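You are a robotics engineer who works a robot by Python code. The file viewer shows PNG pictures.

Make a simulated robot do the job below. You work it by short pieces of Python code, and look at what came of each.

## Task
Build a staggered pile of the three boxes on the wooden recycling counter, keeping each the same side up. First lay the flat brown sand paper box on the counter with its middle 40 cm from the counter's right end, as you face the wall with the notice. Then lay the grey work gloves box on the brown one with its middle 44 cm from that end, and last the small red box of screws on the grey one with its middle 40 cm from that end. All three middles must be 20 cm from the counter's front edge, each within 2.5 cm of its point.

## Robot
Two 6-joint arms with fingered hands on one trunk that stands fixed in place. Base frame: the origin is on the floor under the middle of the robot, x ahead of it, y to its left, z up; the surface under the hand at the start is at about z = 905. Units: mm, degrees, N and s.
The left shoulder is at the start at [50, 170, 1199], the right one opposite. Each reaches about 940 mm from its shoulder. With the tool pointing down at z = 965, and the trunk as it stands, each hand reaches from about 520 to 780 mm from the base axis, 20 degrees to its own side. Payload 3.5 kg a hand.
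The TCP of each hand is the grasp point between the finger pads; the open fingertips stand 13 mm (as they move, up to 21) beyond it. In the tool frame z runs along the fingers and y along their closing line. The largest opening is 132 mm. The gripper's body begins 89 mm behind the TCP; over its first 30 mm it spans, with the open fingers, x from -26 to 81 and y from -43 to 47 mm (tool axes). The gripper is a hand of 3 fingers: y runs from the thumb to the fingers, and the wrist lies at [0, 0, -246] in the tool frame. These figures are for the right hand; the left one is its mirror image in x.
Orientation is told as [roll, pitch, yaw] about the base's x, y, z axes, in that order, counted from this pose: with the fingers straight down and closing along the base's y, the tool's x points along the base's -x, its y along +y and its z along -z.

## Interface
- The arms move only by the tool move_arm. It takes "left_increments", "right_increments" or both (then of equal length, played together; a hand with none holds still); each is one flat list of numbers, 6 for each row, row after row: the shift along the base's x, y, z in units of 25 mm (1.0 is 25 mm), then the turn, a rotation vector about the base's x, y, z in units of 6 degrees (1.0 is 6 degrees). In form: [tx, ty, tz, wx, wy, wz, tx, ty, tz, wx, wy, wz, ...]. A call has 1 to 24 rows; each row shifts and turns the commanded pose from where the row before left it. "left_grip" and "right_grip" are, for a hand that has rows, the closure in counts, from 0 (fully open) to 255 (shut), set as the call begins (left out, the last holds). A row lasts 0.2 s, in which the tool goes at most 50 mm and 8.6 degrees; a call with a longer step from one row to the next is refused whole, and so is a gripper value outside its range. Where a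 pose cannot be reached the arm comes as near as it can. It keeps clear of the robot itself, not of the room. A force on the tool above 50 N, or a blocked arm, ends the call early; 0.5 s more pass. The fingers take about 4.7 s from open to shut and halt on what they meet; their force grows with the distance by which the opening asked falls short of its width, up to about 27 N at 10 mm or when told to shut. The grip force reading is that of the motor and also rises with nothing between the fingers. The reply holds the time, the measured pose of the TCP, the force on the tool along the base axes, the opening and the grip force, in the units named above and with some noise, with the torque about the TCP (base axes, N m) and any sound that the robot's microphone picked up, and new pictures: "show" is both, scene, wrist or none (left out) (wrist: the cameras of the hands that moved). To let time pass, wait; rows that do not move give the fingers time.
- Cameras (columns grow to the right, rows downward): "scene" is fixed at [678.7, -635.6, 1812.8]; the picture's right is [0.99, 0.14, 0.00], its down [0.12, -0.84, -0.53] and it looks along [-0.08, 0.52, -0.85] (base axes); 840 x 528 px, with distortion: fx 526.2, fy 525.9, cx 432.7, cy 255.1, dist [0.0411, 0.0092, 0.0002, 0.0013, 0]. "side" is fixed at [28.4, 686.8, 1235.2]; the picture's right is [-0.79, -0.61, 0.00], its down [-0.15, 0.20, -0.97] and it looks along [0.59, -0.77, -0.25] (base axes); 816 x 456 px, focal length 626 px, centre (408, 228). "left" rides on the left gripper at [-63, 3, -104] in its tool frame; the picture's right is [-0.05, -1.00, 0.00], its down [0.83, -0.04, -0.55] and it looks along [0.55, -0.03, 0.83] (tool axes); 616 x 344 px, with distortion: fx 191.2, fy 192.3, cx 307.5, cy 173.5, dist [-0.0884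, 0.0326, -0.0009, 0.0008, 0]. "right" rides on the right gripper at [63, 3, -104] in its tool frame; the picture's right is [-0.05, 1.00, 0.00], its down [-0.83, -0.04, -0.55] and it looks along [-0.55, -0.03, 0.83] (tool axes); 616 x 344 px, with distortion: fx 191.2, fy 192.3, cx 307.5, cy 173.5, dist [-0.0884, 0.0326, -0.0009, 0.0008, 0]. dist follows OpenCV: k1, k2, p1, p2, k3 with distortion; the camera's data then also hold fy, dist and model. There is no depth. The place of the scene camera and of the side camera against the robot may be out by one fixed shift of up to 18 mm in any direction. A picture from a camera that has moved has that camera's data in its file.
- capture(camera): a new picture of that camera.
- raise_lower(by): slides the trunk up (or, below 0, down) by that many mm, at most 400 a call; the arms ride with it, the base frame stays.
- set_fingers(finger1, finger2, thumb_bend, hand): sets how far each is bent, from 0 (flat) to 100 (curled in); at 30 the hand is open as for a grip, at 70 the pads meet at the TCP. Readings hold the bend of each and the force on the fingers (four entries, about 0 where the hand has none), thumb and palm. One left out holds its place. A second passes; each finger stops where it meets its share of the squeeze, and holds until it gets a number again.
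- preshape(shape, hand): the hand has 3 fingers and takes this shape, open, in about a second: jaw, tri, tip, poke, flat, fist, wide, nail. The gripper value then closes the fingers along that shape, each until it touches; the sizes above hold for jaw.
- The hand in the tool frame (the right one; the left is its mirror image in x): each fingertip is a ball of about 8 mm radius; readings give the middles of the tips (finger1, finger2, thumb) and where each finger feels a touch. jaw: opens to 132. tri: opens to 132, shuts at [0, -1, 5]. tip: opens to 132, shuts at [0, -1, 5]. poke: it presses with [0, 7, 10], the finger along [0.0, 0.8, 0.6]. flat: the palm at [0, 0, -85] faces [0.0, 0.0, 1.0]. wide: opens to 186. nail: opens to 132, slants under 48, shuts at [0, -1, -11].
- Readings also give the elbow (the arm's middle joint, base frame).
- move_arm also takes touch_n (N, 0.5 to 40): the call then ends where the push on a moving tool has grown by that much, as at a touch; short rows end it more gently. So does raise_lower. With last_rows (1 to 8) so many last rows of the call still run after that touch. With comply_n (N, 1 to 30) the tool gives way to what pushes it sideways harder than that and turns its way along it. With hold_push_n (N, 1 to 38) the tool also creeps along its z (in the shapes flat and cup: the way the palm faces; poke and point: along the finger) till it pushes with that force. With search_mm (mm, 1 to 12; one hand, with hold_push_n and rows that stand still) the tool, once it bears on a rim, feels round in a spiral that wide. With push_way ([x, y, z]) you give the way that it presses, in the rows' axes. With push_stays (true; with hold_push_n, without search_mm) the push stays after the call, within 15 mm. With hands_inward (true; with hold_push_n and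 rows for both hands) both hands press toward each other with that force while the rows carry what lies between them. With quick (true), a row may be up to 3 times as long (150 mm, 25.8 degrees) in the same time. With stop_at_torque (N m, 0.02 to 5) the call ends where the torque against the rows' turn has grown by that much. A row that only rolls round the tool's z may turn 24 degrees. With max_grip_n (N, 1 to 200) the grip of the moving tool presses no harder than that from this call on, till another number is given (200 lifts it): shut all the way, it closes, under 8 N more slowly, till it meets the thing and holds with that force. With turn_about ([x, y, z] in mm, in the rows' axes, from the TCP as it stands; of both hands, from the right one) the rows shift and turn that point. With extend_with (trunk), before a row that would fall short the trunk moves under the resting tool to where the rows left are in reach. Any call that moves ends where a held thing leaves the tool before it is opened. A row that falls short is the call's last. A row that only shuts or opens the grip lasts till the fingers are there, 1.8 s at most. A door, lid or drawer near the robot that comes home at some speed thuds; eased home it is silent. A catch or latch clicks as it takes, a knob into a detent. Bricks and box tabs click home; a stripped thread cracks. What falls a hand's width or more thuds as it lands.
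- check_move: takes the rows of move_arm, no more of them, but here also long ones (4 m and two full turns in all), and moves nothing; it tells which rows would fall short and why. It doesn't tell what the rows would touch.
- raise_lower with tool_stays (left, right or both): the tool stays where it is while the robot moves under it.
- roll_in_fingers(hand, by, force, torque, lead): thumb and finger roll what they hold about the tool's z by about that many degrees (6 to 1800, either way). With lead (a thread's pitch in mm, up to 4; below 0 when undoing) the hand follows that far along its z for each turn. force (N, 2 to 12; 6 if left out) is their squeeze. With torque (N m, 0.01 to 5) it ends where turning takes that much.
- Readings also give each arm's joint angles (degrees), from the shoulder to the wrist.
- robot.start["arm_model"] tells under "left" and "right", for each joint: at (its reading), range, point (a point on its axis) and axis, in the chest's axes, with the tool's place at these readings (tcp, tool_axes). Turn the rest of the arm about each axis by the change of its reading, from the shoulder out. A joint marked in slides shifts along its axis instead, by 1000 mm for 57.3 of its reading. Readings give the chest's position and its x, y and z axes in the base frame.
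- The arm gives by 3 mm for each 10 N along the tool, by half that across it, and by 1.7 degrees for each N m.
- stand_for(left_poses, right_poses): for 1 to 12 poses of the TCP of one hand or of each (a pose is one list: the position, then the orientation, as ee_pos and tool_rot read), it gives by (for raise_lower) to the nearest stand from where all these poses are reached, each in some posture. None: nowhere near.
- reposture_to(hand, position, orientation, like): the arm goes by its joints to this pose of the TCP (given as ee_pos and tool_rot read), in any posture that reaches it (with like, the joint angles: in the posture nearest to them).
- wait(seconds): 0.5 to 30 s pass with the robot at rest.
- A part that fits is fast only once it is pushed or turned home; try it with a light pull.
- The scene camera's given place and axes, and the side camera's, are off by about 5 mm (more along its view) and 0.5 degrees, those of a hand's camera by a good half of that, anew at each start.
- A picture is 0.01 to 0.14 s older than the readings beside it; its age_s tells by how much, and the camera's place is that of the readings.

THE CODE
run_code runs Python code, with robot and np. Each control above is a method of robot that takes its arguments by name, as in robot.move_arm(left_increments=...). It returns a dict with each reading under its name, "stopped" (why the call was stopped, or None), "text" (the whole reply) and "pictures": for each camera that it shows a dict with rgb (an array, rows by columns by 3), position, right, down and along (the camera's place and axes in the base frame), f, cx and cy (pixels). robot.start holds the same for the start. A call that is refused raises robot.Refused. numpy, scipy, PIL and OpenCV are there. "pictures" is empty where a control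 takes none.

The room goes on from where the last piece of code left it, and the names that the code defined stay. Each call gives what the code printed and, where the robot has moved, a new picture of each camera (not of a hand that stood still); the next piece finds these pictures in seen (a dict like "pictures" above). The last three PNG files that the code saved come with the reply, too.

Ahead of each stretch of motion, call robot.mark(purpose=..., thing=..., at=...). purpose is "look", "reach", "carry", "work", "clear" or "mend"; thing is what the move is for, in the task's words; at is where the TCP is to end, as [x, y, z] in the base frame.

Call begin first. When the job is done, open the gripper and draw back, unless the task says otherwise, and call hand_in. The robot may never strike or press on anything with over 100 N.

Request:
begin()

```text
The code runs in /workdir/runs/start0.
time_s: 0.0
left_ee_pos: [635.9, 215.3, 1207.6]
left_tool_rot: [-0.1, 0.0, 0.1]
left_ft_force: [1.0, -0.2, -0.5]
left_ft_torque: [0.01, -0.02, -0.01]
left_width: 132.0
left_grasp_force: 0.1
left_shape: jaw
left_bend: [30.0, 30.0, 30.0]
left_finger forces: [0.0, 0.1, 0.0, 0.0, 0.0, 0.1]
left_fingertips: [[-12.4, 74.7, 4.9], [12.4, 73.0, 5.1], [-0.1, -74.9, 4.2]]
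left_joint angles: [4.3, 113.6, 0.0, 12.6, 0.0, -113.6, 85.7]
left_elbow: [544.5, 204.0, 1413.0]
right_ee_pos: [523.0, -230.8, 1175.8]
right_tool_rot: [-0.1, -0.3, -0.1]
right_ft_force: [-0.4, -0.7, -1.0]
right_ft_torque: [-0.01, 0.0, -0.02]
right_width: 131.7
right_grasp_force: 0.0
right_shape: jaw
right_bend: [30.0, 30.0, 30.0]
right_finger forces: [0.1, 0.1, 0.1, 0.0, 0.0, 0.0]
right_fingertips: [[12.6, 74.2, 5.0], [-11.9, 74.2, 5.4], [0.5, -75.0, 3.7]]
right_joint angles: [7.2, 115.4, 0.0, 6.1, 0.0, -115.2, -97.2]
right_elbow: [430.8, -216.4, 1379.1]
trunk travel left (down, up): [-684.0, 26.0]
chest position: [1.7, -0.2, 1198.0]
chest axes: [[1.0, 0.0004, -0.001], [-0.0004, 1.0, 0.0], [0.001, 0.0, 1.0]]
at 0 s; pictures: scene, right, left, side
```

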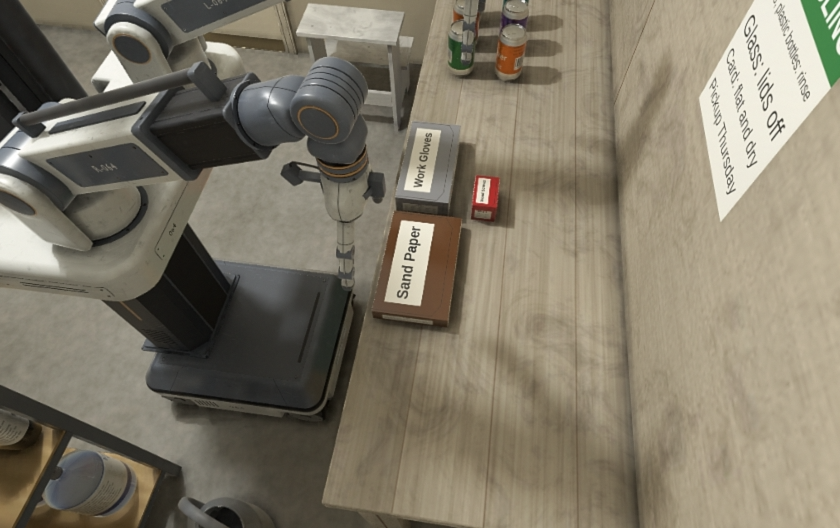

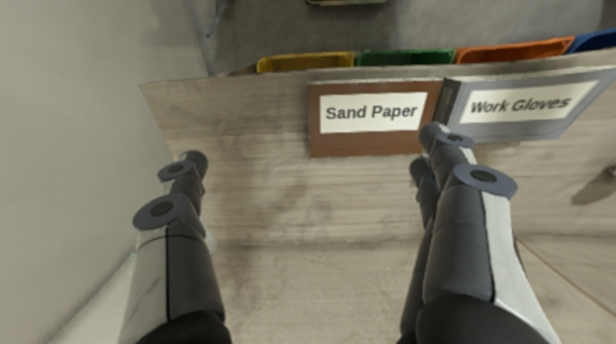

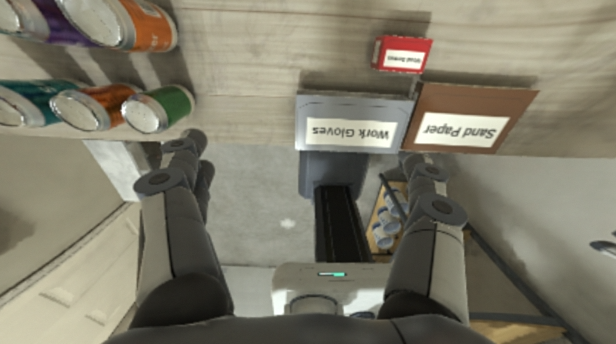

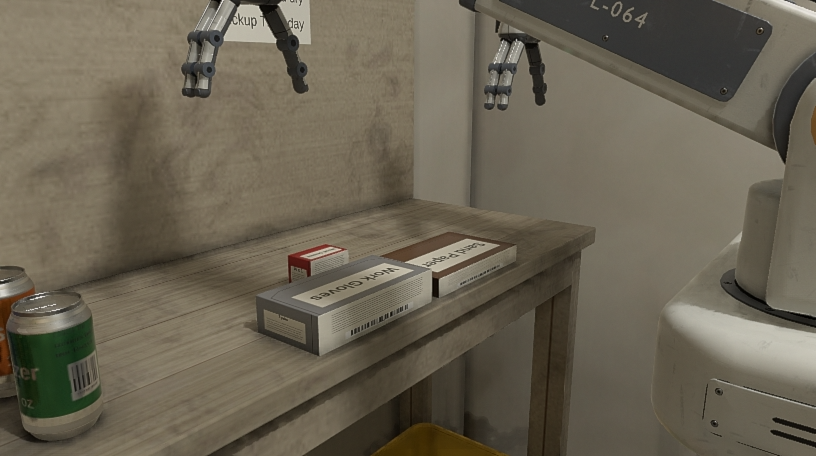

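```python
import cv2, os
from PIL import Image
print(robot.start.keys())
P=robot.start['pictures']
for k,v in P.items():
    print(k,{a:b for a,b in v.items() if a!='rgb'})
    Image.fromarray(v['rgb']).save(f'{k}0.png')
print(robot.start['arm_model'])
def crop(pic,x0,y0,x1,y1,s,name,step=10):
    im=pic['rgb'][y0:y1,x0:x1]
    im=cv2.resize(im,None,fx=s,fy=s,interpolation=cv2.INTER_CUBIC)
    im=np.ascontiguousarray(im)
    for x in range((x0+step-1)//step*step,x1,step):
        X=int((x-x0+0.5)*s); cv2.line(im,(X,0),(X,8),(255,255,0),1)
        if x%(2*step)==0: cv2.putText(im,str(x),(X-12,20),0,0.4,(255,255,0),1)
    for y in range((y0+step-1)//step*step,y1,step):
        Y=int((y-y0+0.5)*s); cv2.line(im,(0,Y),(8,Y),(255,255,0),1)
        if y%(2*step)==0: cv2.putText(im,str(y),(10,Y+4),0,0.4,(255,255,0),1)
    Image.fromarray(im).save(name)
crop(P['scene'],350,110,530,340,5,'a.png')
crop(P['side'],240,190,610,370,4,'b.png')
crop(P['right'],130,40,616,180,3,'c.png')
print(os.getcwd())
```

```text
dict_keys(['stopped', 'text', 'time_s', 'left_ee_pos', 'left_tool_rot', 'left_ft_force', 'left_ft_torque', 'left_width', 'left_grasp_force', 'left_shape', 'left_bend', 'left_finger forces', 'left_fingertips', 'left_joint angles', 'left_elbow', 'right_ee_pos', 'right_tool_rot', 'right_ft_force', 'right_ft_torque', 'right_width', 'right_grasp_force', 'right_shape', 'right_bend', 'right_finger forces', 'right_fingertips', 'right_joint angles', 'right_elbow', 'trunk travel left (down, up)', 'chest position', 'chest axes', 'pictures', 'arm_model'])
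scene {'position': array([ 678.7, -635.6, 1812.8]), 'right': array([0.9896, 0.1439, 0.    ]), 'down': array([ 0.1224, -0.8418, -0.5257]), 'along': array([-0.0756,  0.5202, -0.8507]), 'f': 526.2, 'cx': 432.7, 'cy': 255.1, 'fy': 525.9, 'dist': array([0.0411, 0.0092, 0.0002, 0.0013, 0.    ]), 'model': 'radial', 'age_s': 0.107}
right {'position': array([ 460.9, -223.9, 1281.2]), 'right': array([ 5.140e-02,  9.987e-01, -1.000e-04]), 'down': array([ 0.8294, -0.0427,  0.557 ]), 'along': array([ 0.5562, -0.0287, -0.8305]), 'f': 191.2, 'cx': 307.5, 'cy': 173.5, 'fy': 192.3, 'dist': array([-0.0884,  0.0326, -0.0009,  0.0008,  0.    ]), 'model': 'radial', 'age_s': 0.124}
left {'position': array([ 698.7,  218.6, 1312.6]), 'right': array([ 0.0524, -0.9986,  0.    ]), 'down': array([-0.8305, -0.0436,  0.5553]), 'along': array([-0.5545, -0.0291, -0.8317]), 'f': 191.2, 'cx': 307.5, 'cy': 173.5, 'fy': 192.3, 'dist': array([-0.0884,  0.0326, -0.0009,  0.0008,  0.    ]), 'model': 'radial', 'age_s': 0.121}
side {'position': array([  28.4,  686.8, 1235.2]), 'right': array([-0.7913, -0.6114,  0.    ]), 'down': array([-0.1517,  0.1964, -0.9687]), 'along': array([ 0.5923, -0.7666, -0.2482]), 'f': 626.4, 'cx': 408.0, 'cy': 228.0, 'age_s': 0.119}
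{'left': {'at': [4.32, 113.59, 0.0, 12.58, 0.0, -113.59, 85.7], 'range': [[-107.0, 107.0], [38.0, 138.0], [0.0, 0.0], [0.0, 16.0], [-164.0, 164.0], [-115.0, 115.0], [-172.0, 172.0]], 'point': [[48.9, 170.0, -129.2], [48.8, 170.0, 0.8], [322.8, 190.7, 121.1], [541.6, 207.3, 217.2], [541.6, 207.3, 217.2], [633.0, 214.2, 257.3], [633.1, 214.2, 192.3]], 'axis': [[-0.001, 0.0, 1.0], [0.0754, -0.9972, 0.0001], [0.0, 0.0, 0.0], [0.9134, 0.0691, 0.4011], [-0.9134, -0.0691, -0.4011], [0.0754, -0.9972, 0.0], [-0.001, 0.0, 1.0]], 'slides': [False, False, False, True, False, False, False], 'tcp': [633.2, 214.2, 11.0], 'tool_axes': [[-1.0, -0.0004, -0.001], [-0.0004, 1.0, 0.0], [0.001, 0.0, -1.0]]}, 'right': {'at': [7.21, 115.39, 0.0, 6.08, 0.0, -115.17, -97.23], 'range': [[-107.0, 107.0], [38.0, 138.0], [0.0, 0.0], [0.0, 16.0], [-164.0, 164.0], [-115.0, 115.0], [-172.0, 172.0]], 'point': [[48.9, -170.0, -129.2], [48.8, -170.0, 0.8], [317.6, -204.0, 129.7], [430.5, -218.3, 183.9], [430.5, -218.3, 183.9], [520.1, -229.7, 226.8], [520.4, -229.7, 161.8]], 'axis': [[0.001, 0.0, -1.0], [-0.1256, -0.9921, -0.0001], [0.0, 0.0, 0.0], [0.8958, -0.1134, 0.4297], [0.8958, -0.1134, 0.4297], [-0.1256, -0.9921, -0.0001], [0.0048, -0.0006, -1.0]], 'slides': [False, False, False, True, False, False, False], 'tcp': [521.3, -229.8, -19.5], 'tool_axes': [[-1.0, -0.0003, -0.0048], [-0.0003, 1.0, -0.0006], [0.0048, -0.0006, -1.0]]}}
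/workdir/runs/start0
at 0 s; pictures: a.png, b.png, c.png
```

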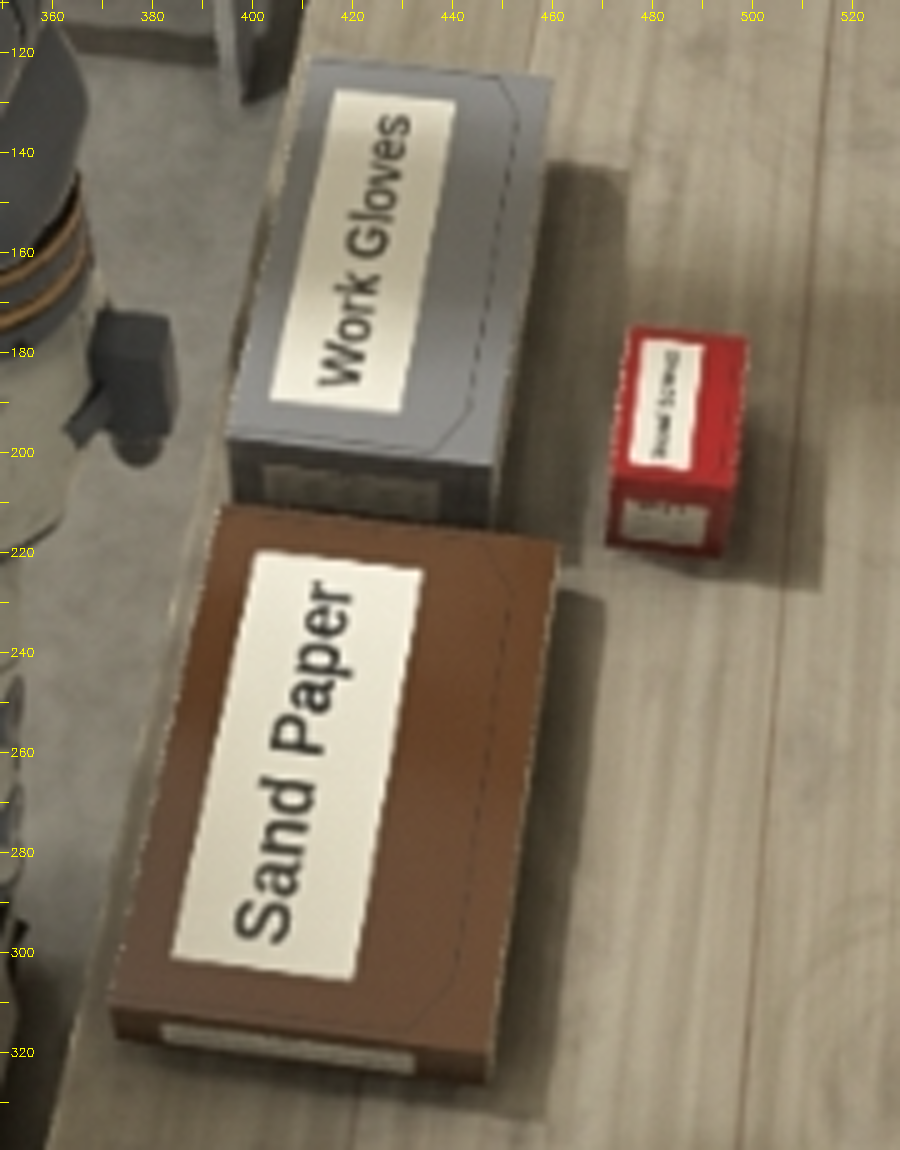

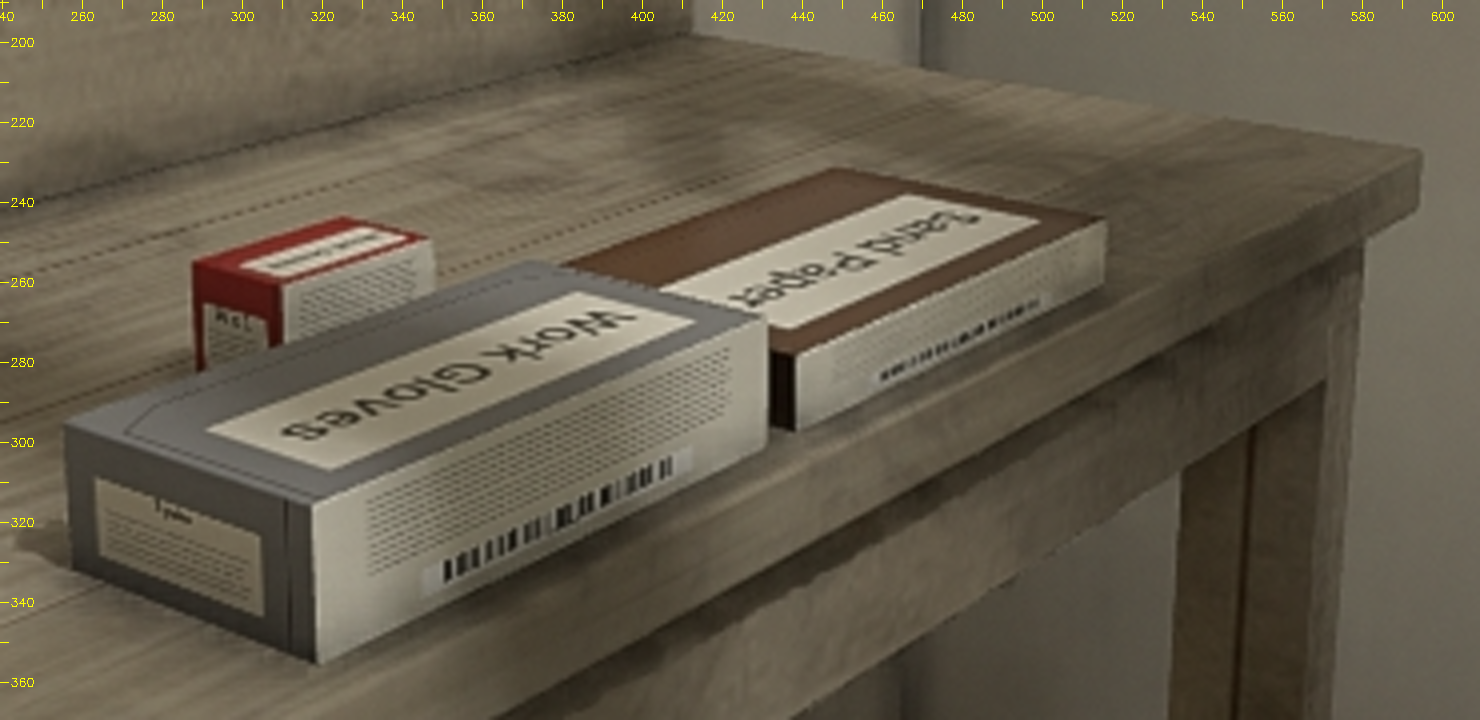

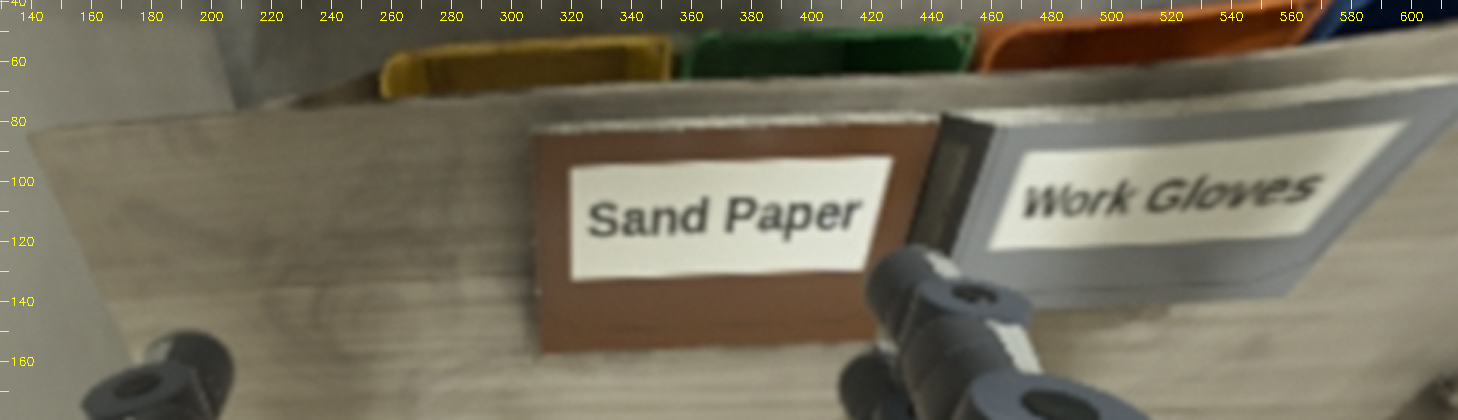

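```python
crop(P['left'],280,20,560,170,5,'a.png')
crop(P['scene'],300,400,660,528,4,'b.png')
crop(P['scene'],340,0,660,130,4,'c.png')
```

```text
at 0 s; pictures: a.png, b.png, c.png
```

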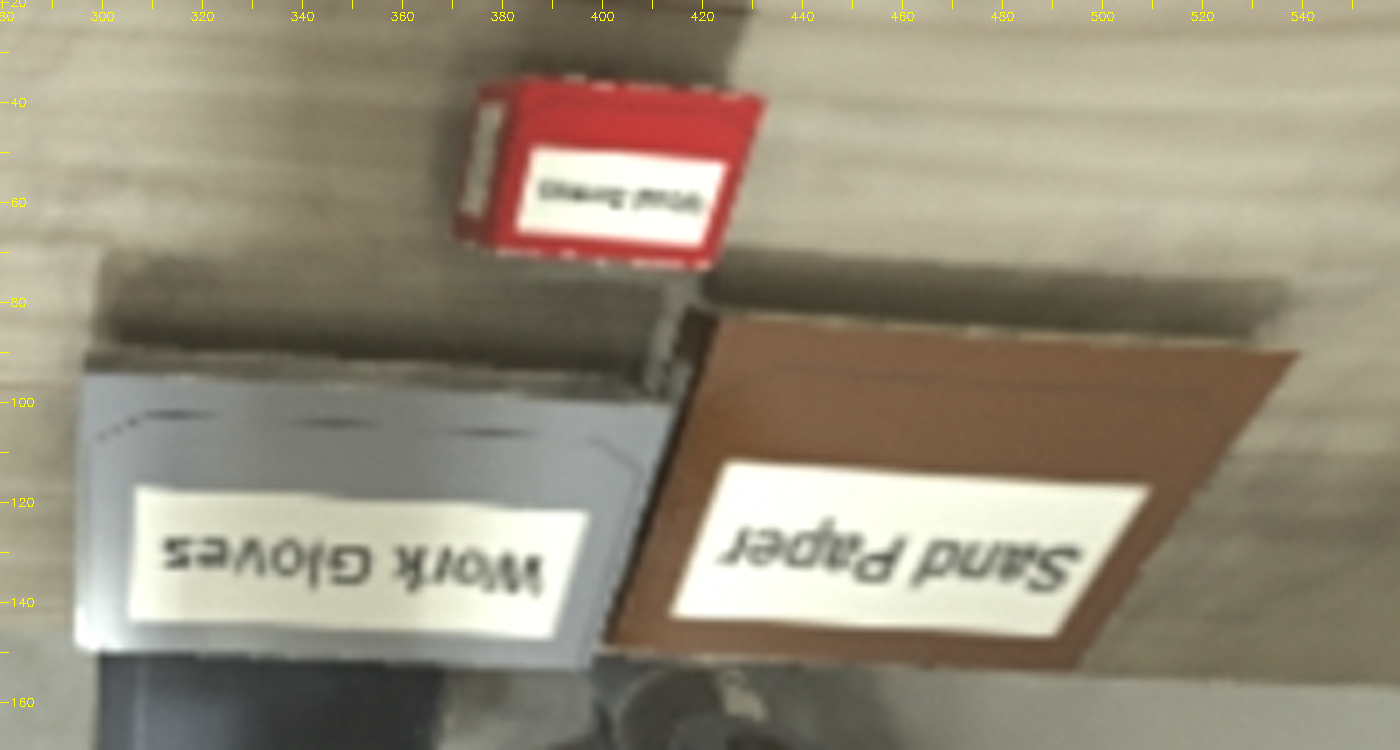

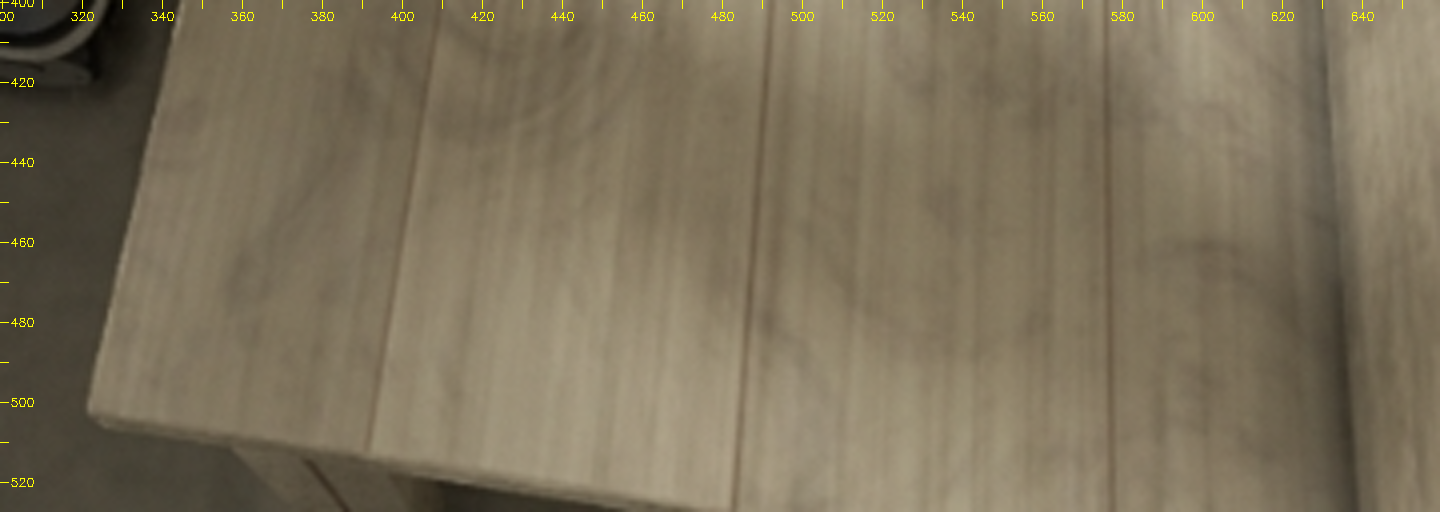

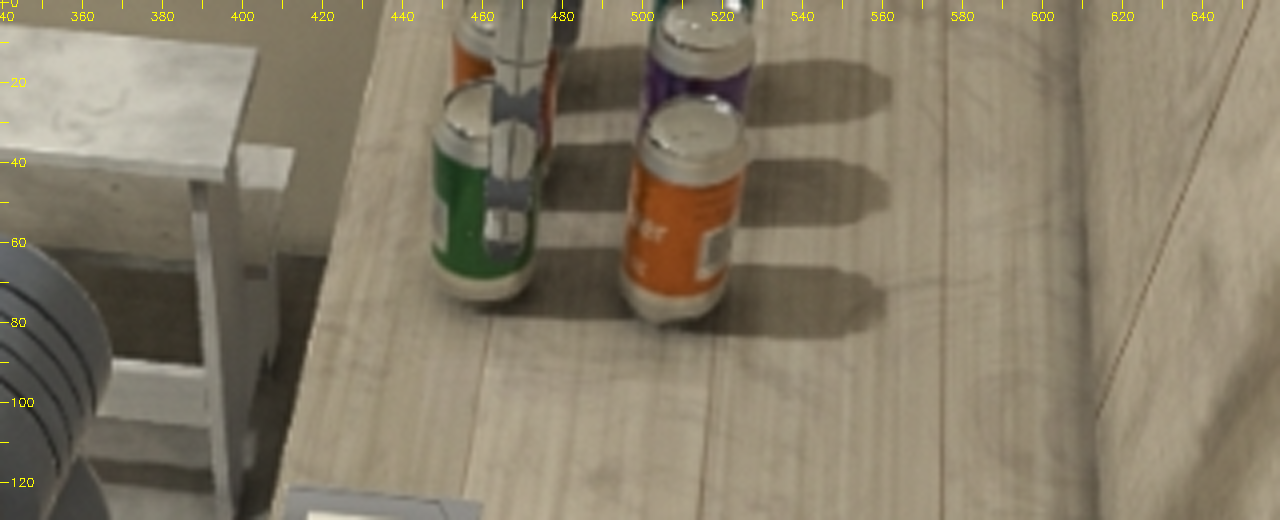

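```python
from scipy.optimize import least_squares
from scipy.spatial.transform import Rotation as Rot
def camRT(c,d=None):
    R=np.array([c['right'],c['down'],c['along']]); p=np.array(c['position'],float)
    if d is not None:
        p=p+d[:3]; R=R@Rot.from_rotvec(np.radians(d[3:6])).as_matrix().T
    return R,p
def proj(c,X,d=None):
    R,p=camRT(c,d); q=(np.atleast_2d(X)-p)@R.T
    x=q[:,0]/q[:,2]; y=q[:,1]/q[:,2]
    k1,k2,p1,p2,k3=c.get('dist',np.zeros(5)); r=x*x+y*y; f=1+k1*r+k2*r*r+k3*r**3
    xd=x*f+2*p1*x*y+p2*(r+2*x*x); yd=y*f+p1*(r+2*y*y)+2*p2*x*y
    return np.c_[c['f']*xd+c['cx'],c.get('fy',c['f'])*yd+c['cy']]
def ray(c,uv,d=None):
    R,p=camRT(c,d)
    K=np.array([[c['f'],0,c['cx']],[0,c.get('fy',c['f']),c['cy']],[0,0,1]])
    n=cv2.undistortPointsIter(np.array([[uv]],float),K,np.array(c.get('dist',np.zeros(5))),None,None,(3,100,1e-9))[0,0]
    v=np.array([n[0],n[1],1])@R
    return p,v/np.linalg.norm(v)
def onz(c,uv,z,d=None):
    p,v=ray(c,uv,d); return p+v*(z-p[2])/v[2]
C={'scene':(350,110,5),'side':(240,190,4),'right':(130,40,3),'left':(280,20,5)}
def px(cam,X,Y,cr=None):
    x0,y0,s=cr or C[cam]; return (x0+X/s-0.5,y0+Y/s-0.5)
raw={'scene':{'b.FLt':(219,504),'b.BLt':(560,541),'b.BRt':(491,1047),'b.FRt':(108,1003),'b.FRb':(114,1038),'b.BRb':(489,1083),
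 'g.FLt':(310,58),'g.BLt':(553,77),'g.BRt':(494,465),'g.FRt':(225,439),
 'r.FLt':(630,325),'r.BLt':(750,335),'r.BRt':(733,487),'r.FRt':(609,476),'r.FRb':(606,547),'r.BRb':(723,558),
 'bl.FL':(256,550),'bl.BL':(424,570),'bl.BR':(353,981),'bl.FR':(172,957),
 'gl.FL':(336,90),'gl.BL':(456,101),'gl.BR':(401,412),'gl.FR':(270,399)},
'side':{'g.BLt':(63,425),'g.FLt':(314,505),'g.FRt':(767,316),'g.BRt':(530,259),'g.FLb':(318,665),'g.BLb':(71,568),'g.FRb':(767,443),
 'b.FLt':(796,355),'b.FRt':(1105,218),'b.BRt':(838,167),'b.FLb':(797,431),'b.FRb':(1104,283),
 'r.BLt':(192,264),'r.FLt':(281,285),'r.FRt':(432,237),'r.BRt':(344,216),'c':(1422,150),
 'bl.FR':(1042,220),'bl.BR':(908,194),'bl.FL':(785,329),'gl.FL':(331,470),'gl.BL':(204,430),'gl.BR':(581,291),'gl.FR':(698,322)},
'right':{'c':(27,132),'b.FRt':(533,136),'b.BRt':(541,353),'b.FLt':(940,123),'g.FRt':(995,127),'g.BLt':(1285,296),
 'bl.FL':(893,156),'bl.BL':(863,269),'bl.BR':(572,281),'bl.FR':(570,167),'gl.FL':(1410,120),'gl.BL':(1305,233),'gl.BR':(988,250),'gl.FR':(1025,152)},
'left':{'g.BLt':(82,373),'g.FLt':(76,648),'g.FRt':(590,668),'g.BRt':(675,403),'b.BLt':(720,316),'b.BRt':(1301,353),'b.FRt':(1075,670),
 'r.BLt':(520,77),'r.BRt':(767,96),'r.FRt':(713,268),'r.FLt':(492,252),
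 'bl.FL':(670,616),'bl.BL':(727,461),'bl.BR':(1150,486),'bl.FR':(1054,636),'gl.FL':(128,618),'gl.BL':(136,487),'gl.BR':(589,512),'gl.FR':(553,638)}}
obs=[(cam,k,px(cam,*v)) for cam in raw for k,v in raw[cam].items()]
obs.append(('scene','c',px('scene',88,410,(300,400,4))))
edgeobs=[('scene','F',px('scene',181,5,(300,400,4))),('scene','F',px('scene',383,5,(340,0,4))),('scene','F',px('scene',327,258,(340,0,4))),('scene','F',px('scene',46,1145)),
 ('scene','E',px('scene',370,454,(300,400,4))),('scene','E',px('scene',733,507,(300,400,4))),('side','E',px('side',692,33)),('side','E',px('side',920,69)),
 ('right','E',px('right',120,325)),('right','F',px('right',400,99)),('right','F',px('right',1000,72))]
def corner(b,k,z0):
    x,y,a,W,L,H=b; a=np.radians(a)
    u=(-1 if k[0]=='F' else 1)*W/2; v=(1 if k[1]=='L' else -1)*L/2
    return np.array([x+u*np.cos(a)-v*np.sin(a),y+u*np.sin(a)+v*np.cos(a),z0+(H if k[2]=='t' else 0)])
cams=['scene','side','right','left']; labs=[a+'.'+b for a in('bl','gl') for b in('FL','BL','BR','FR')]
def unpack(p):
    return dict(b=p[0:6],g=p[6:12],r=p[12:18],c=p[18:22],D={c:p[22+6*i:28+6*i] for i,c in enumerate(cams)},sh=p[46:49],lab=p[49:].reshape(8,2))
def pt(U,k):
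    z0=U['c'][2]
    if k=='c': return U['c'][:3]
    a,b=k.split('.')
    if len(a)==1: return corner(U[a],b,z0)
    return np.r_[U['lab'][labs.index(k)],z0+U[a[0]][5]]
def res(p):
    U=unpack(p); r=[]
    for cam,k,uv in obs: r+=list((proj(P[cam],pt(U,k),U['D'][cam])[0]-uv)/0.6)
    a=np.radians(U['c'][3])
    for cam,k,uv in edgeobs:
        X=onz(P[cam],uv,U['c'][2],U['D'][cam])-U['c'][:3]
        r.append((X[0]*np.cos(a)+X[1]*np.sin(a))/1.5 if k=='F' else (-X[0]*np.sin(a)+X[1]*np.cos(a))/(8 if cam=='side' else 2))
    for c in cams:
        d=U['D'][c]
        if c in('scene','side'): r+=list((d[:3]-U['sh'])/4)+list(d[3:]/0.4)
        else: r+=list(d[:3]/2)+list(d[3:]/0.25)
    r+=list(U['sh']/9); r.append((U['c'][2]-905)/8)
    return np.array(r)
p0=np.r_[600,-130,0,130,190,30, 580,80,0,100,200,50, 690,20,0,45,70,45, 500,-500,905,0,np.zeros(27),np.tile([580,0],8)]
S=least_squares(res,p0,loss='soft_l1'); U=unpack(S.x)
np.set_printoptions(precision=1,suppress=True,linewidth=150)
print(U); sd=np.sqrt(np.diag(np.linalg.inv(S.jac.T@S.jac))); print(sd[:22])
for cam,k,uv in obs:
    e=proj(P[cam],pt(U,k),U['D'][cam])[0]-uv
    if np.abs(e).max()>1: print(cam,k,e)
print(S.fun[2*len(obs):])
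```

```text
{'b': array([ 585.1, -115.9,   -0.1,  138.3,  228.1,   29.2]), 'g': array([570.5, 126.3,   0.2, 109.1, 219.7,  48.8]), 'r': array([696.9,  58.8,   0.3,  49. ,  79.7,  49. ]), 'c': array([ 498.3, -545.4,  908.2,    0. ]), 'D': {'scene': array([  6.1,   4.8, -12.1,   0.2,   0.1,  -0.4]), 'side': array([ 4. ,  7.9, -8.2, -0.1,  0.1,  0.1]), 'right': array([ 1.9, -0.3, -2.4, -0.3, -0.3,  0.1]), 'left': array([-2.6,  0. ,  3. , -0.1,  0.1, -0.4])}, 'sh': array([ 4.6,  5.8, -9.3]), 'lab': array([[ 534.4,  -23. ],
       [ 602.2,  -23.7],
       [ 602.4, -209.3],
       [ 534.5, -209. ],
       [ 529.7,  215.3],
       [ 583.7,  215.5],
       [ 583.9,   37.9],
       [ 530. ,   38. ]])}
[3.  1.7 0.2 0.9 1.2 0.6 2.9 1.7 0.2 0.8 1.  0.6 3.  1.7 0.5 0.7 0.9 0.8 3.4 2.9 3.2 0.2]
side g.BLt [-0.2 -1.1]
side bl.FL [1.  0.1]
[ 0.4  0.1  0.5  0.1 -0.4  0.3 -0.1  0.   0.2 -1.2 -1.7  0.4 -0.2 -0.7  0.5  0.3 -1.  -0.1  0.5  0.3 -0.3  0.2  0.2  1.  -0.1 -1.2 -1.4 -1.   0.4
 -1.3  0.   1.5 -0.3  0.5 -1.7  0.5  0.6 -1.   0.4]
at 0 s; pictures: none, as the robot has not moved
```

```python
def toolR(rpy):
    return Rot.from_euler('xyz',rpy,degrees=True).as_matrix()@np.diag([-1,1,-1])
st=robot.start
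for h in('left','right'):
    T=np.array(st[h+'_ee_pos'])+np.array(st[h+'_fingertips'])@toolR(st[h+'_tool_rot']).T
    for c in('side','scene'): print(h,c,proj(P[c],T,U['D'][c]).tolist())
crop(P['side'],170,0,330,110,8,'a.png')
crop(P['side'],465,20,565,120,8,'b.png')
crop(P['scene'],270,40,400,300,4,'c.png')
poses=[[585,-116,922,0,0,-90],[698,-145,922,0,0,-90],[570,126,935,0,0,-90],[570,126,1020,0,0,-90],[698,-105,965,0,0,-90],[697,59,935,0,0,-90],[697,59,1050,0,0,-90],[698,-145,1015,0,0,-90],[698,-145,1100,0,0,-90]]
print(robot.stand_for(right_poses=poses))
```

```text
left side [[188.4940749999766, 90.83061531529276], [203.4927777642938, 91.51868048274036], [298.7093713986907, 87.14782396831714]]
left scene [[481.65108306533006, 7.718282216363832], [468.3231460389536, 7.350488599379133], [466.78182331947977, 59.25710905635262]]
right side [[502.638577341777, 106.76849538464333], [488.6429194895379, 106.33547413611954], [539.957309193578, 101.5399598217664]]
right scene [[362.3395852764811, 198.38171589358478], [378.29285431832903, 200.27365525155707], [347.99807564536775, 284.679321954661]]
{'stopped': None, 'text': 'by: None', 'by': None, 'pictures': {}}
at 0 s; pictures: scene, side, a.png, b.png, c.png
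```

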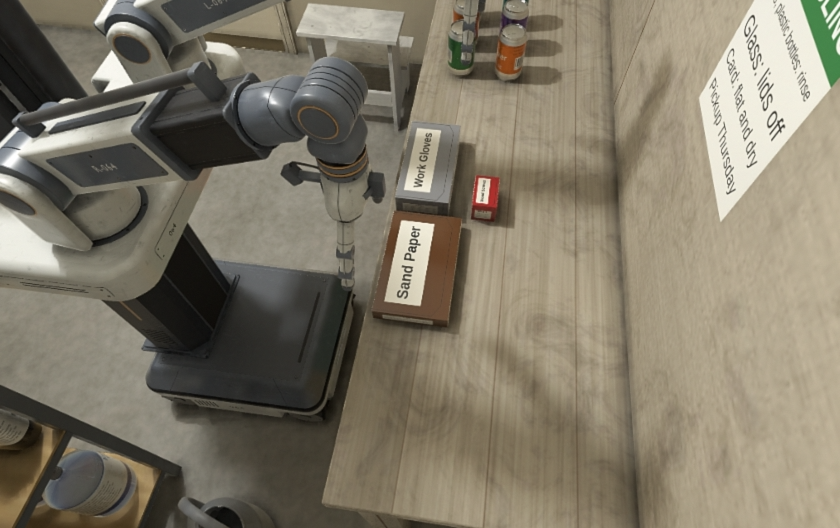

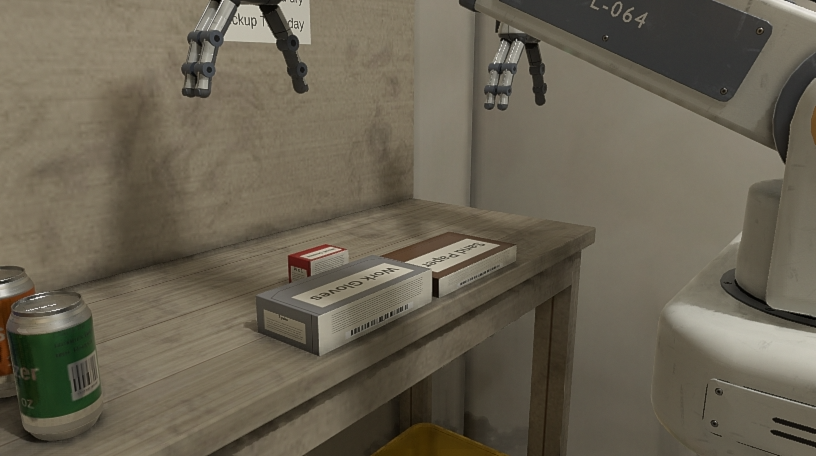

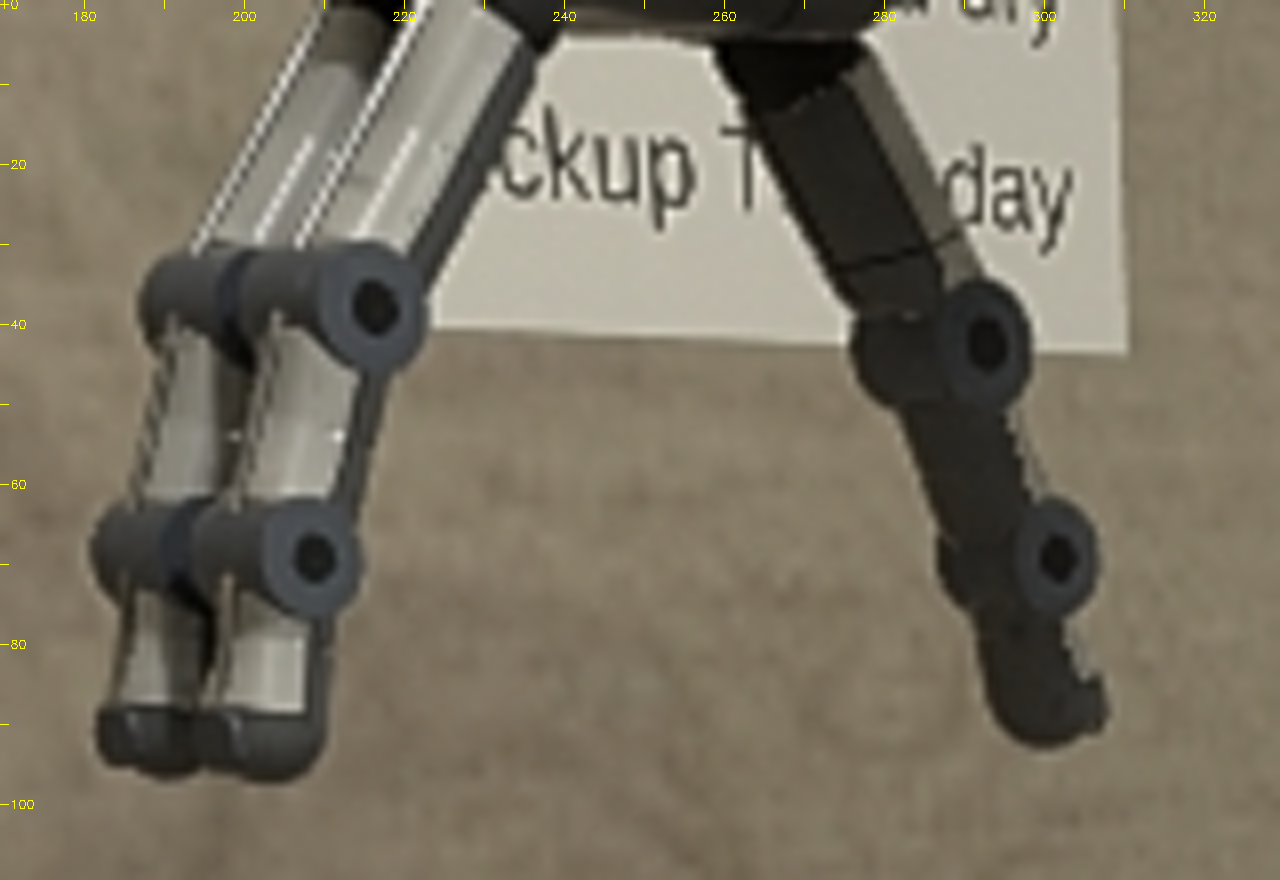

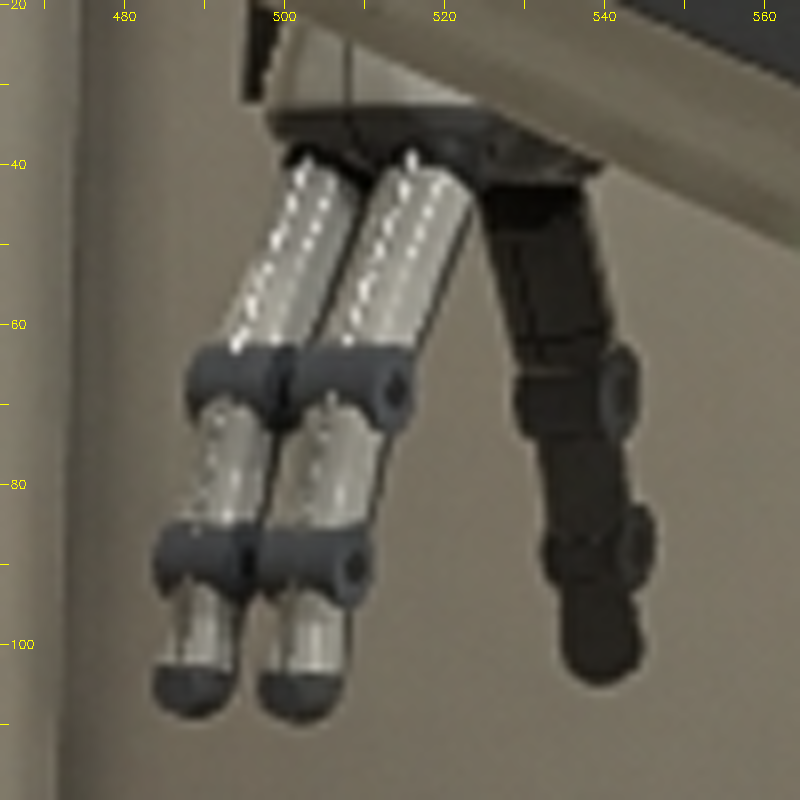

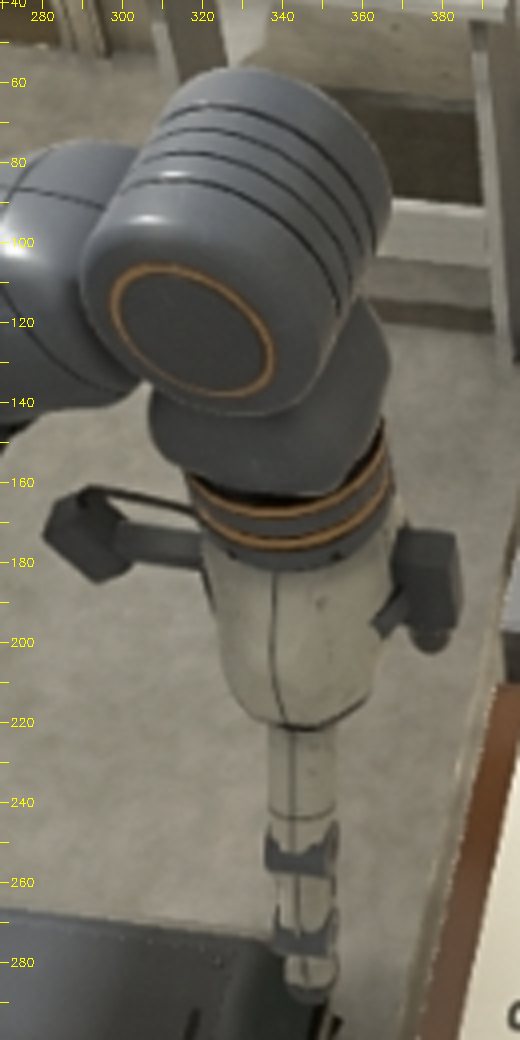

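```python
for p in poses:
    print(p,'R',robot.stand_for(right_poses=[p])['text'],'L',robot.stand_for(left_poses=[p])['text'])
def chk(h,cur,ps):
    rows=[]; p=np.array(cur[:3],float); R=Rot.from_euler('xyz',cur[3:],degrees=True)
    for q in ps:
        R2=Rot.from_euler('xyz',q[3:],degrees=True)
        rows+=list((np.array(q[:3])-p)/25)+list(np.degrees((R2*R.inv()).as_rotvec())/6); p=np.array(q[:3],float); R=R2
    return robot.check_move(**{h+'_increments':[float(x) for x in rows]})['text']
print(chk('right',list(st['right_ee_pos'])+list(st['right_tool_rot']),poses))
```

```text
[585, -116, 922, 0, 0, -90] R by: 0.0 L by: 0.0
[698, -145, 922, 0, 0, -90] R by: 0.0 L by: None
[570, 126, 935, 0, 0, -90] R by: 0.0 L by: 0.0
[570, 126, 1020, 0, 0, -90] R by: 0.0 L by: 0.0
[698, -105, 965, 0, 0, -90] R by: 0.0 L by: None
[697, 59, 935, 0, 0, -90] R by: None L by: 0.0
[697, 59, 1050, 0, 0, -90] R by: None L by: None
[698, -145, 1015, 0, 0, -90] R by: 0.0 L by: None
[698, -145, 1100, 0, 0, -90] R by: None L by: None
every row is in reach
right fingertips at the last pose, as now bent (base frame): [[771.0, -132.0, 1097.0], [771.0, -156.0, 1097.0], [622.0, -144.0, 1098.0]]
at 0 s; pictures: scene, side
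```

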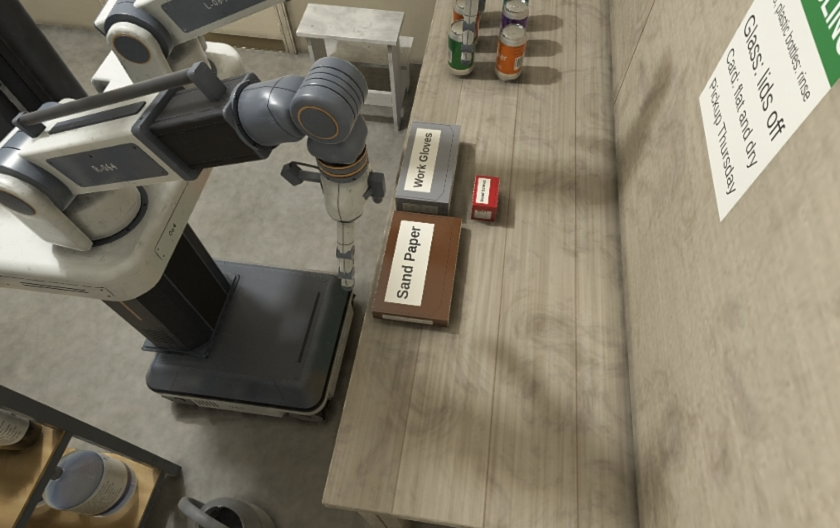

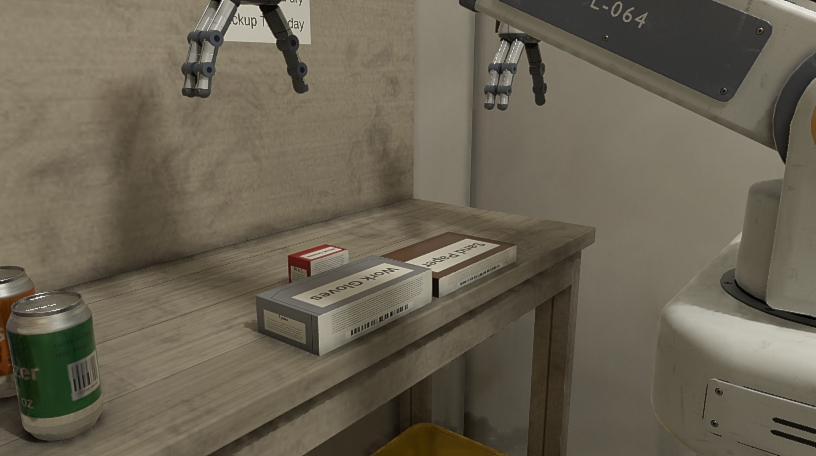

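```python
last=st
cmd={'right':np.r_[523.0,-230.8,1175.8,-0.1,-0.3,-0.1],'left':np.r_[635.9,215.3,1207.6,0,0,0]}
def plan(cur,wps,n,rfrac=1.0,blend=25,ease=True):
    pts=np.array([cur[:3]]+[w[:3] for w in wps],float)
    dense=[pts[0]]
    for i in range(1,len(pts)-1):
        a,b,c=pts[i-1],pts[i],pts[i+1]
        la,lc=np.linalg.norm(a-b),np.linalg.norm(c-b)
        A=b+(a-b)/la*min(blend,la/2); Cc=b+(c-b)/lc*min(blend,lc/2)
        for t in np.linspace(0,1,12): dense.append((1-t)**2*A+2*t*(1-t)*b+t*t*Cc)
    dense.append(pts[-1]); dense=np.array(dense)
    s=np.r_[0,np.cumsum(np.linalg.norm(np.diff(dense,axis=0),axis=1)+1e-9)]
    t=np.linspace(0,1,n+1); u=0.25*t+0.75*(3*t*t-2*t**3) if ease else t
    X=np.array([np.interp(u*s[-1],s,dense[:,k]) for k in range(3)]).T
    rv=np.degrees((Rot.from_euler('xyz',wps[-1][3:],degrees=True)*Rot.from_euler('xyz',cur[3:],degrees=True).inv()).as_rotvec())
    tr=np.clip(t/rfrac,0,1); ur=0.5*tr+0.5*(3*tr*tr-2*tr**3)
    rows=np.c_[np.diff(X,axis=0)/25,np.diff(ur)[:,None]*rv/6]
    return [float(x) for x in rows.ravel()]
def show(r,h='right'):
    print('t',r['time_s'],'stopped',r['stopped'])
    for k in('ee_pos','tool_rot','ft_force','ft_torque','width','grasp_force','finger forces','fingertips'): print(' ',k,r.get(h+'_'+k))
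    for k in r:
        if k not in st and k!='pictures': print(' ',k,r[k])
def go(wps,n,left=None,rfrac=1.0,blend=25,ease=True,**kw):
    global last
    a={'right_increments':plan(cmd['right'],wps,n,rfrac,blend,ease)}
    if left: a['left_increments']=plan(cmd['left'],left,n)
    r=robot.move_arm(**a,**kw); last=r
    cmd['right']=np.array(wps[-1],float) if not r['stopped'] else np.r_[r['right_ee_pos'],r['right_tool_rot']]
    if left: cmd['left']=np.array(left[-1],float) if not r['stopped'] else np.r_[r['left_ee_pos'],r['left_tool_rot']]
    show(r); return r
robot.mark(purpose='reach',thing='brown sand paper box',at=[585,-116,921])
show(robot.preshape(shape='wide',hand='right'))
r=go([[585,-116,1030],[585,-116,975,0,0,-90]],15,blend=60,right_grip=15)
```

```text
t 0.9 stopped None
  ee_pos [523.1, -231.2, 1175.5]
  tool_rot [-0.1, -0.2, -0.1]
  ft_force [0.0, 0.2, 0.2]
  ft_torque [-0.03, 0.05, 0.01]
  width 183.8
  grasp_force 0.0
  finger forces [0.1, 0.1, 0.0, 0.0, 0.0, 0.0]
  fingertips [[12.2, 99.7, -11.0], [-11.8, 100.1, -10.6], [-0.1, -101.6, -15.5]]
t 5.0 stopped None
  ee_pos [583.7, -114.4, 978.0]
  tool_rot [-0.2, 0.0, -89.6]
  ft_force [0.8, -0.3, -0.4]
  ft_torque [-0.03, -0.04, -0.04]
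  width 176.9
  grasp_force 0.0
  finger forces [0.0, 0.0, 0.0, 0.0, 0.0, 0.0]
  fingertips [[11.8, 96.1, -9.0], [-11.5, 95.7, -9.1], [-0.2, -97.3, -10.6]]
  right joints allow a turn about the tool's z of [160.0, -170.0]
at 5 s; pictures: scene, right, side
```

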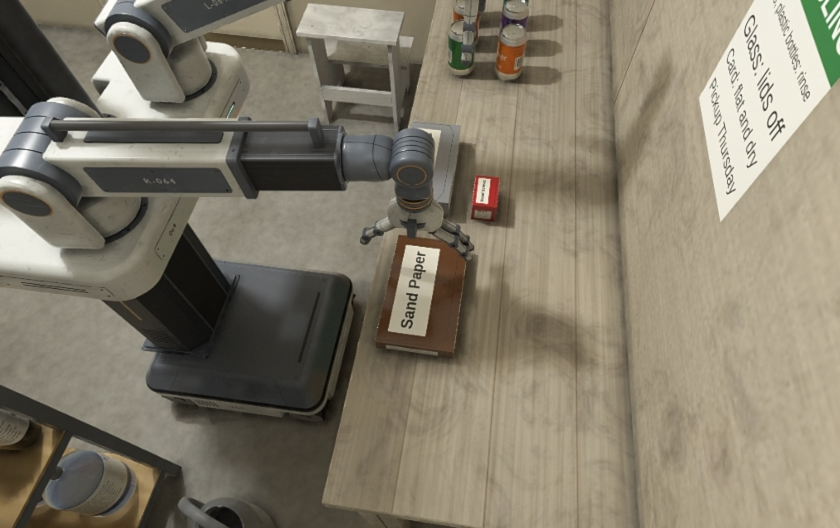

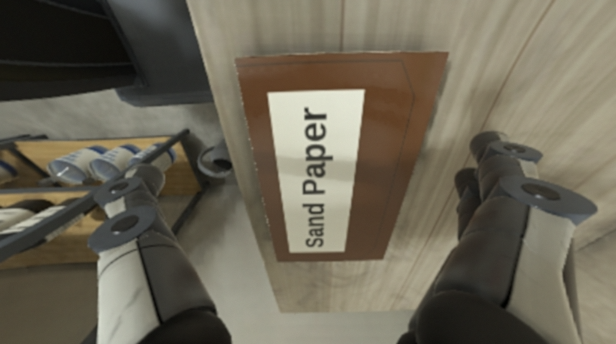

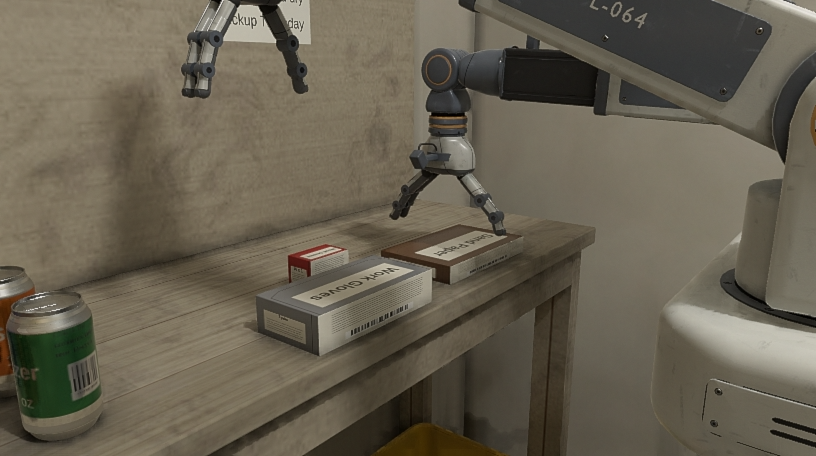

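```python
P1={k:v for k,v in seen.items()}
print({k:v for k,v in P1['right'].items() if k!='rgb'})
crop(P1['scene'],350,160,530,370,5,'a.png')
crop(P1['side'],240,160,610,370,4,'b.png')
crop(P1['right'],170,0,480,330,4,'c.png')
```

```text
{'position': array([ 586. ,  -51.4, 1082.4]), 'right': array([ 1., -0., -0.]), 'down': array([-0. , -0.8,  0.6]), 'along': array([-0. , -0.6, -0.8]), 'f': 191.2, 'cx': 307.5, 'cy': 173.5, 'fy': 192.3, 'dist': array([-0.1,  0. , -0. ,  0. ,  0. ]), 'model': 'radial', 'age_s': 0.118}
at 5 s; pictures: a.png, b.png, c.png
```

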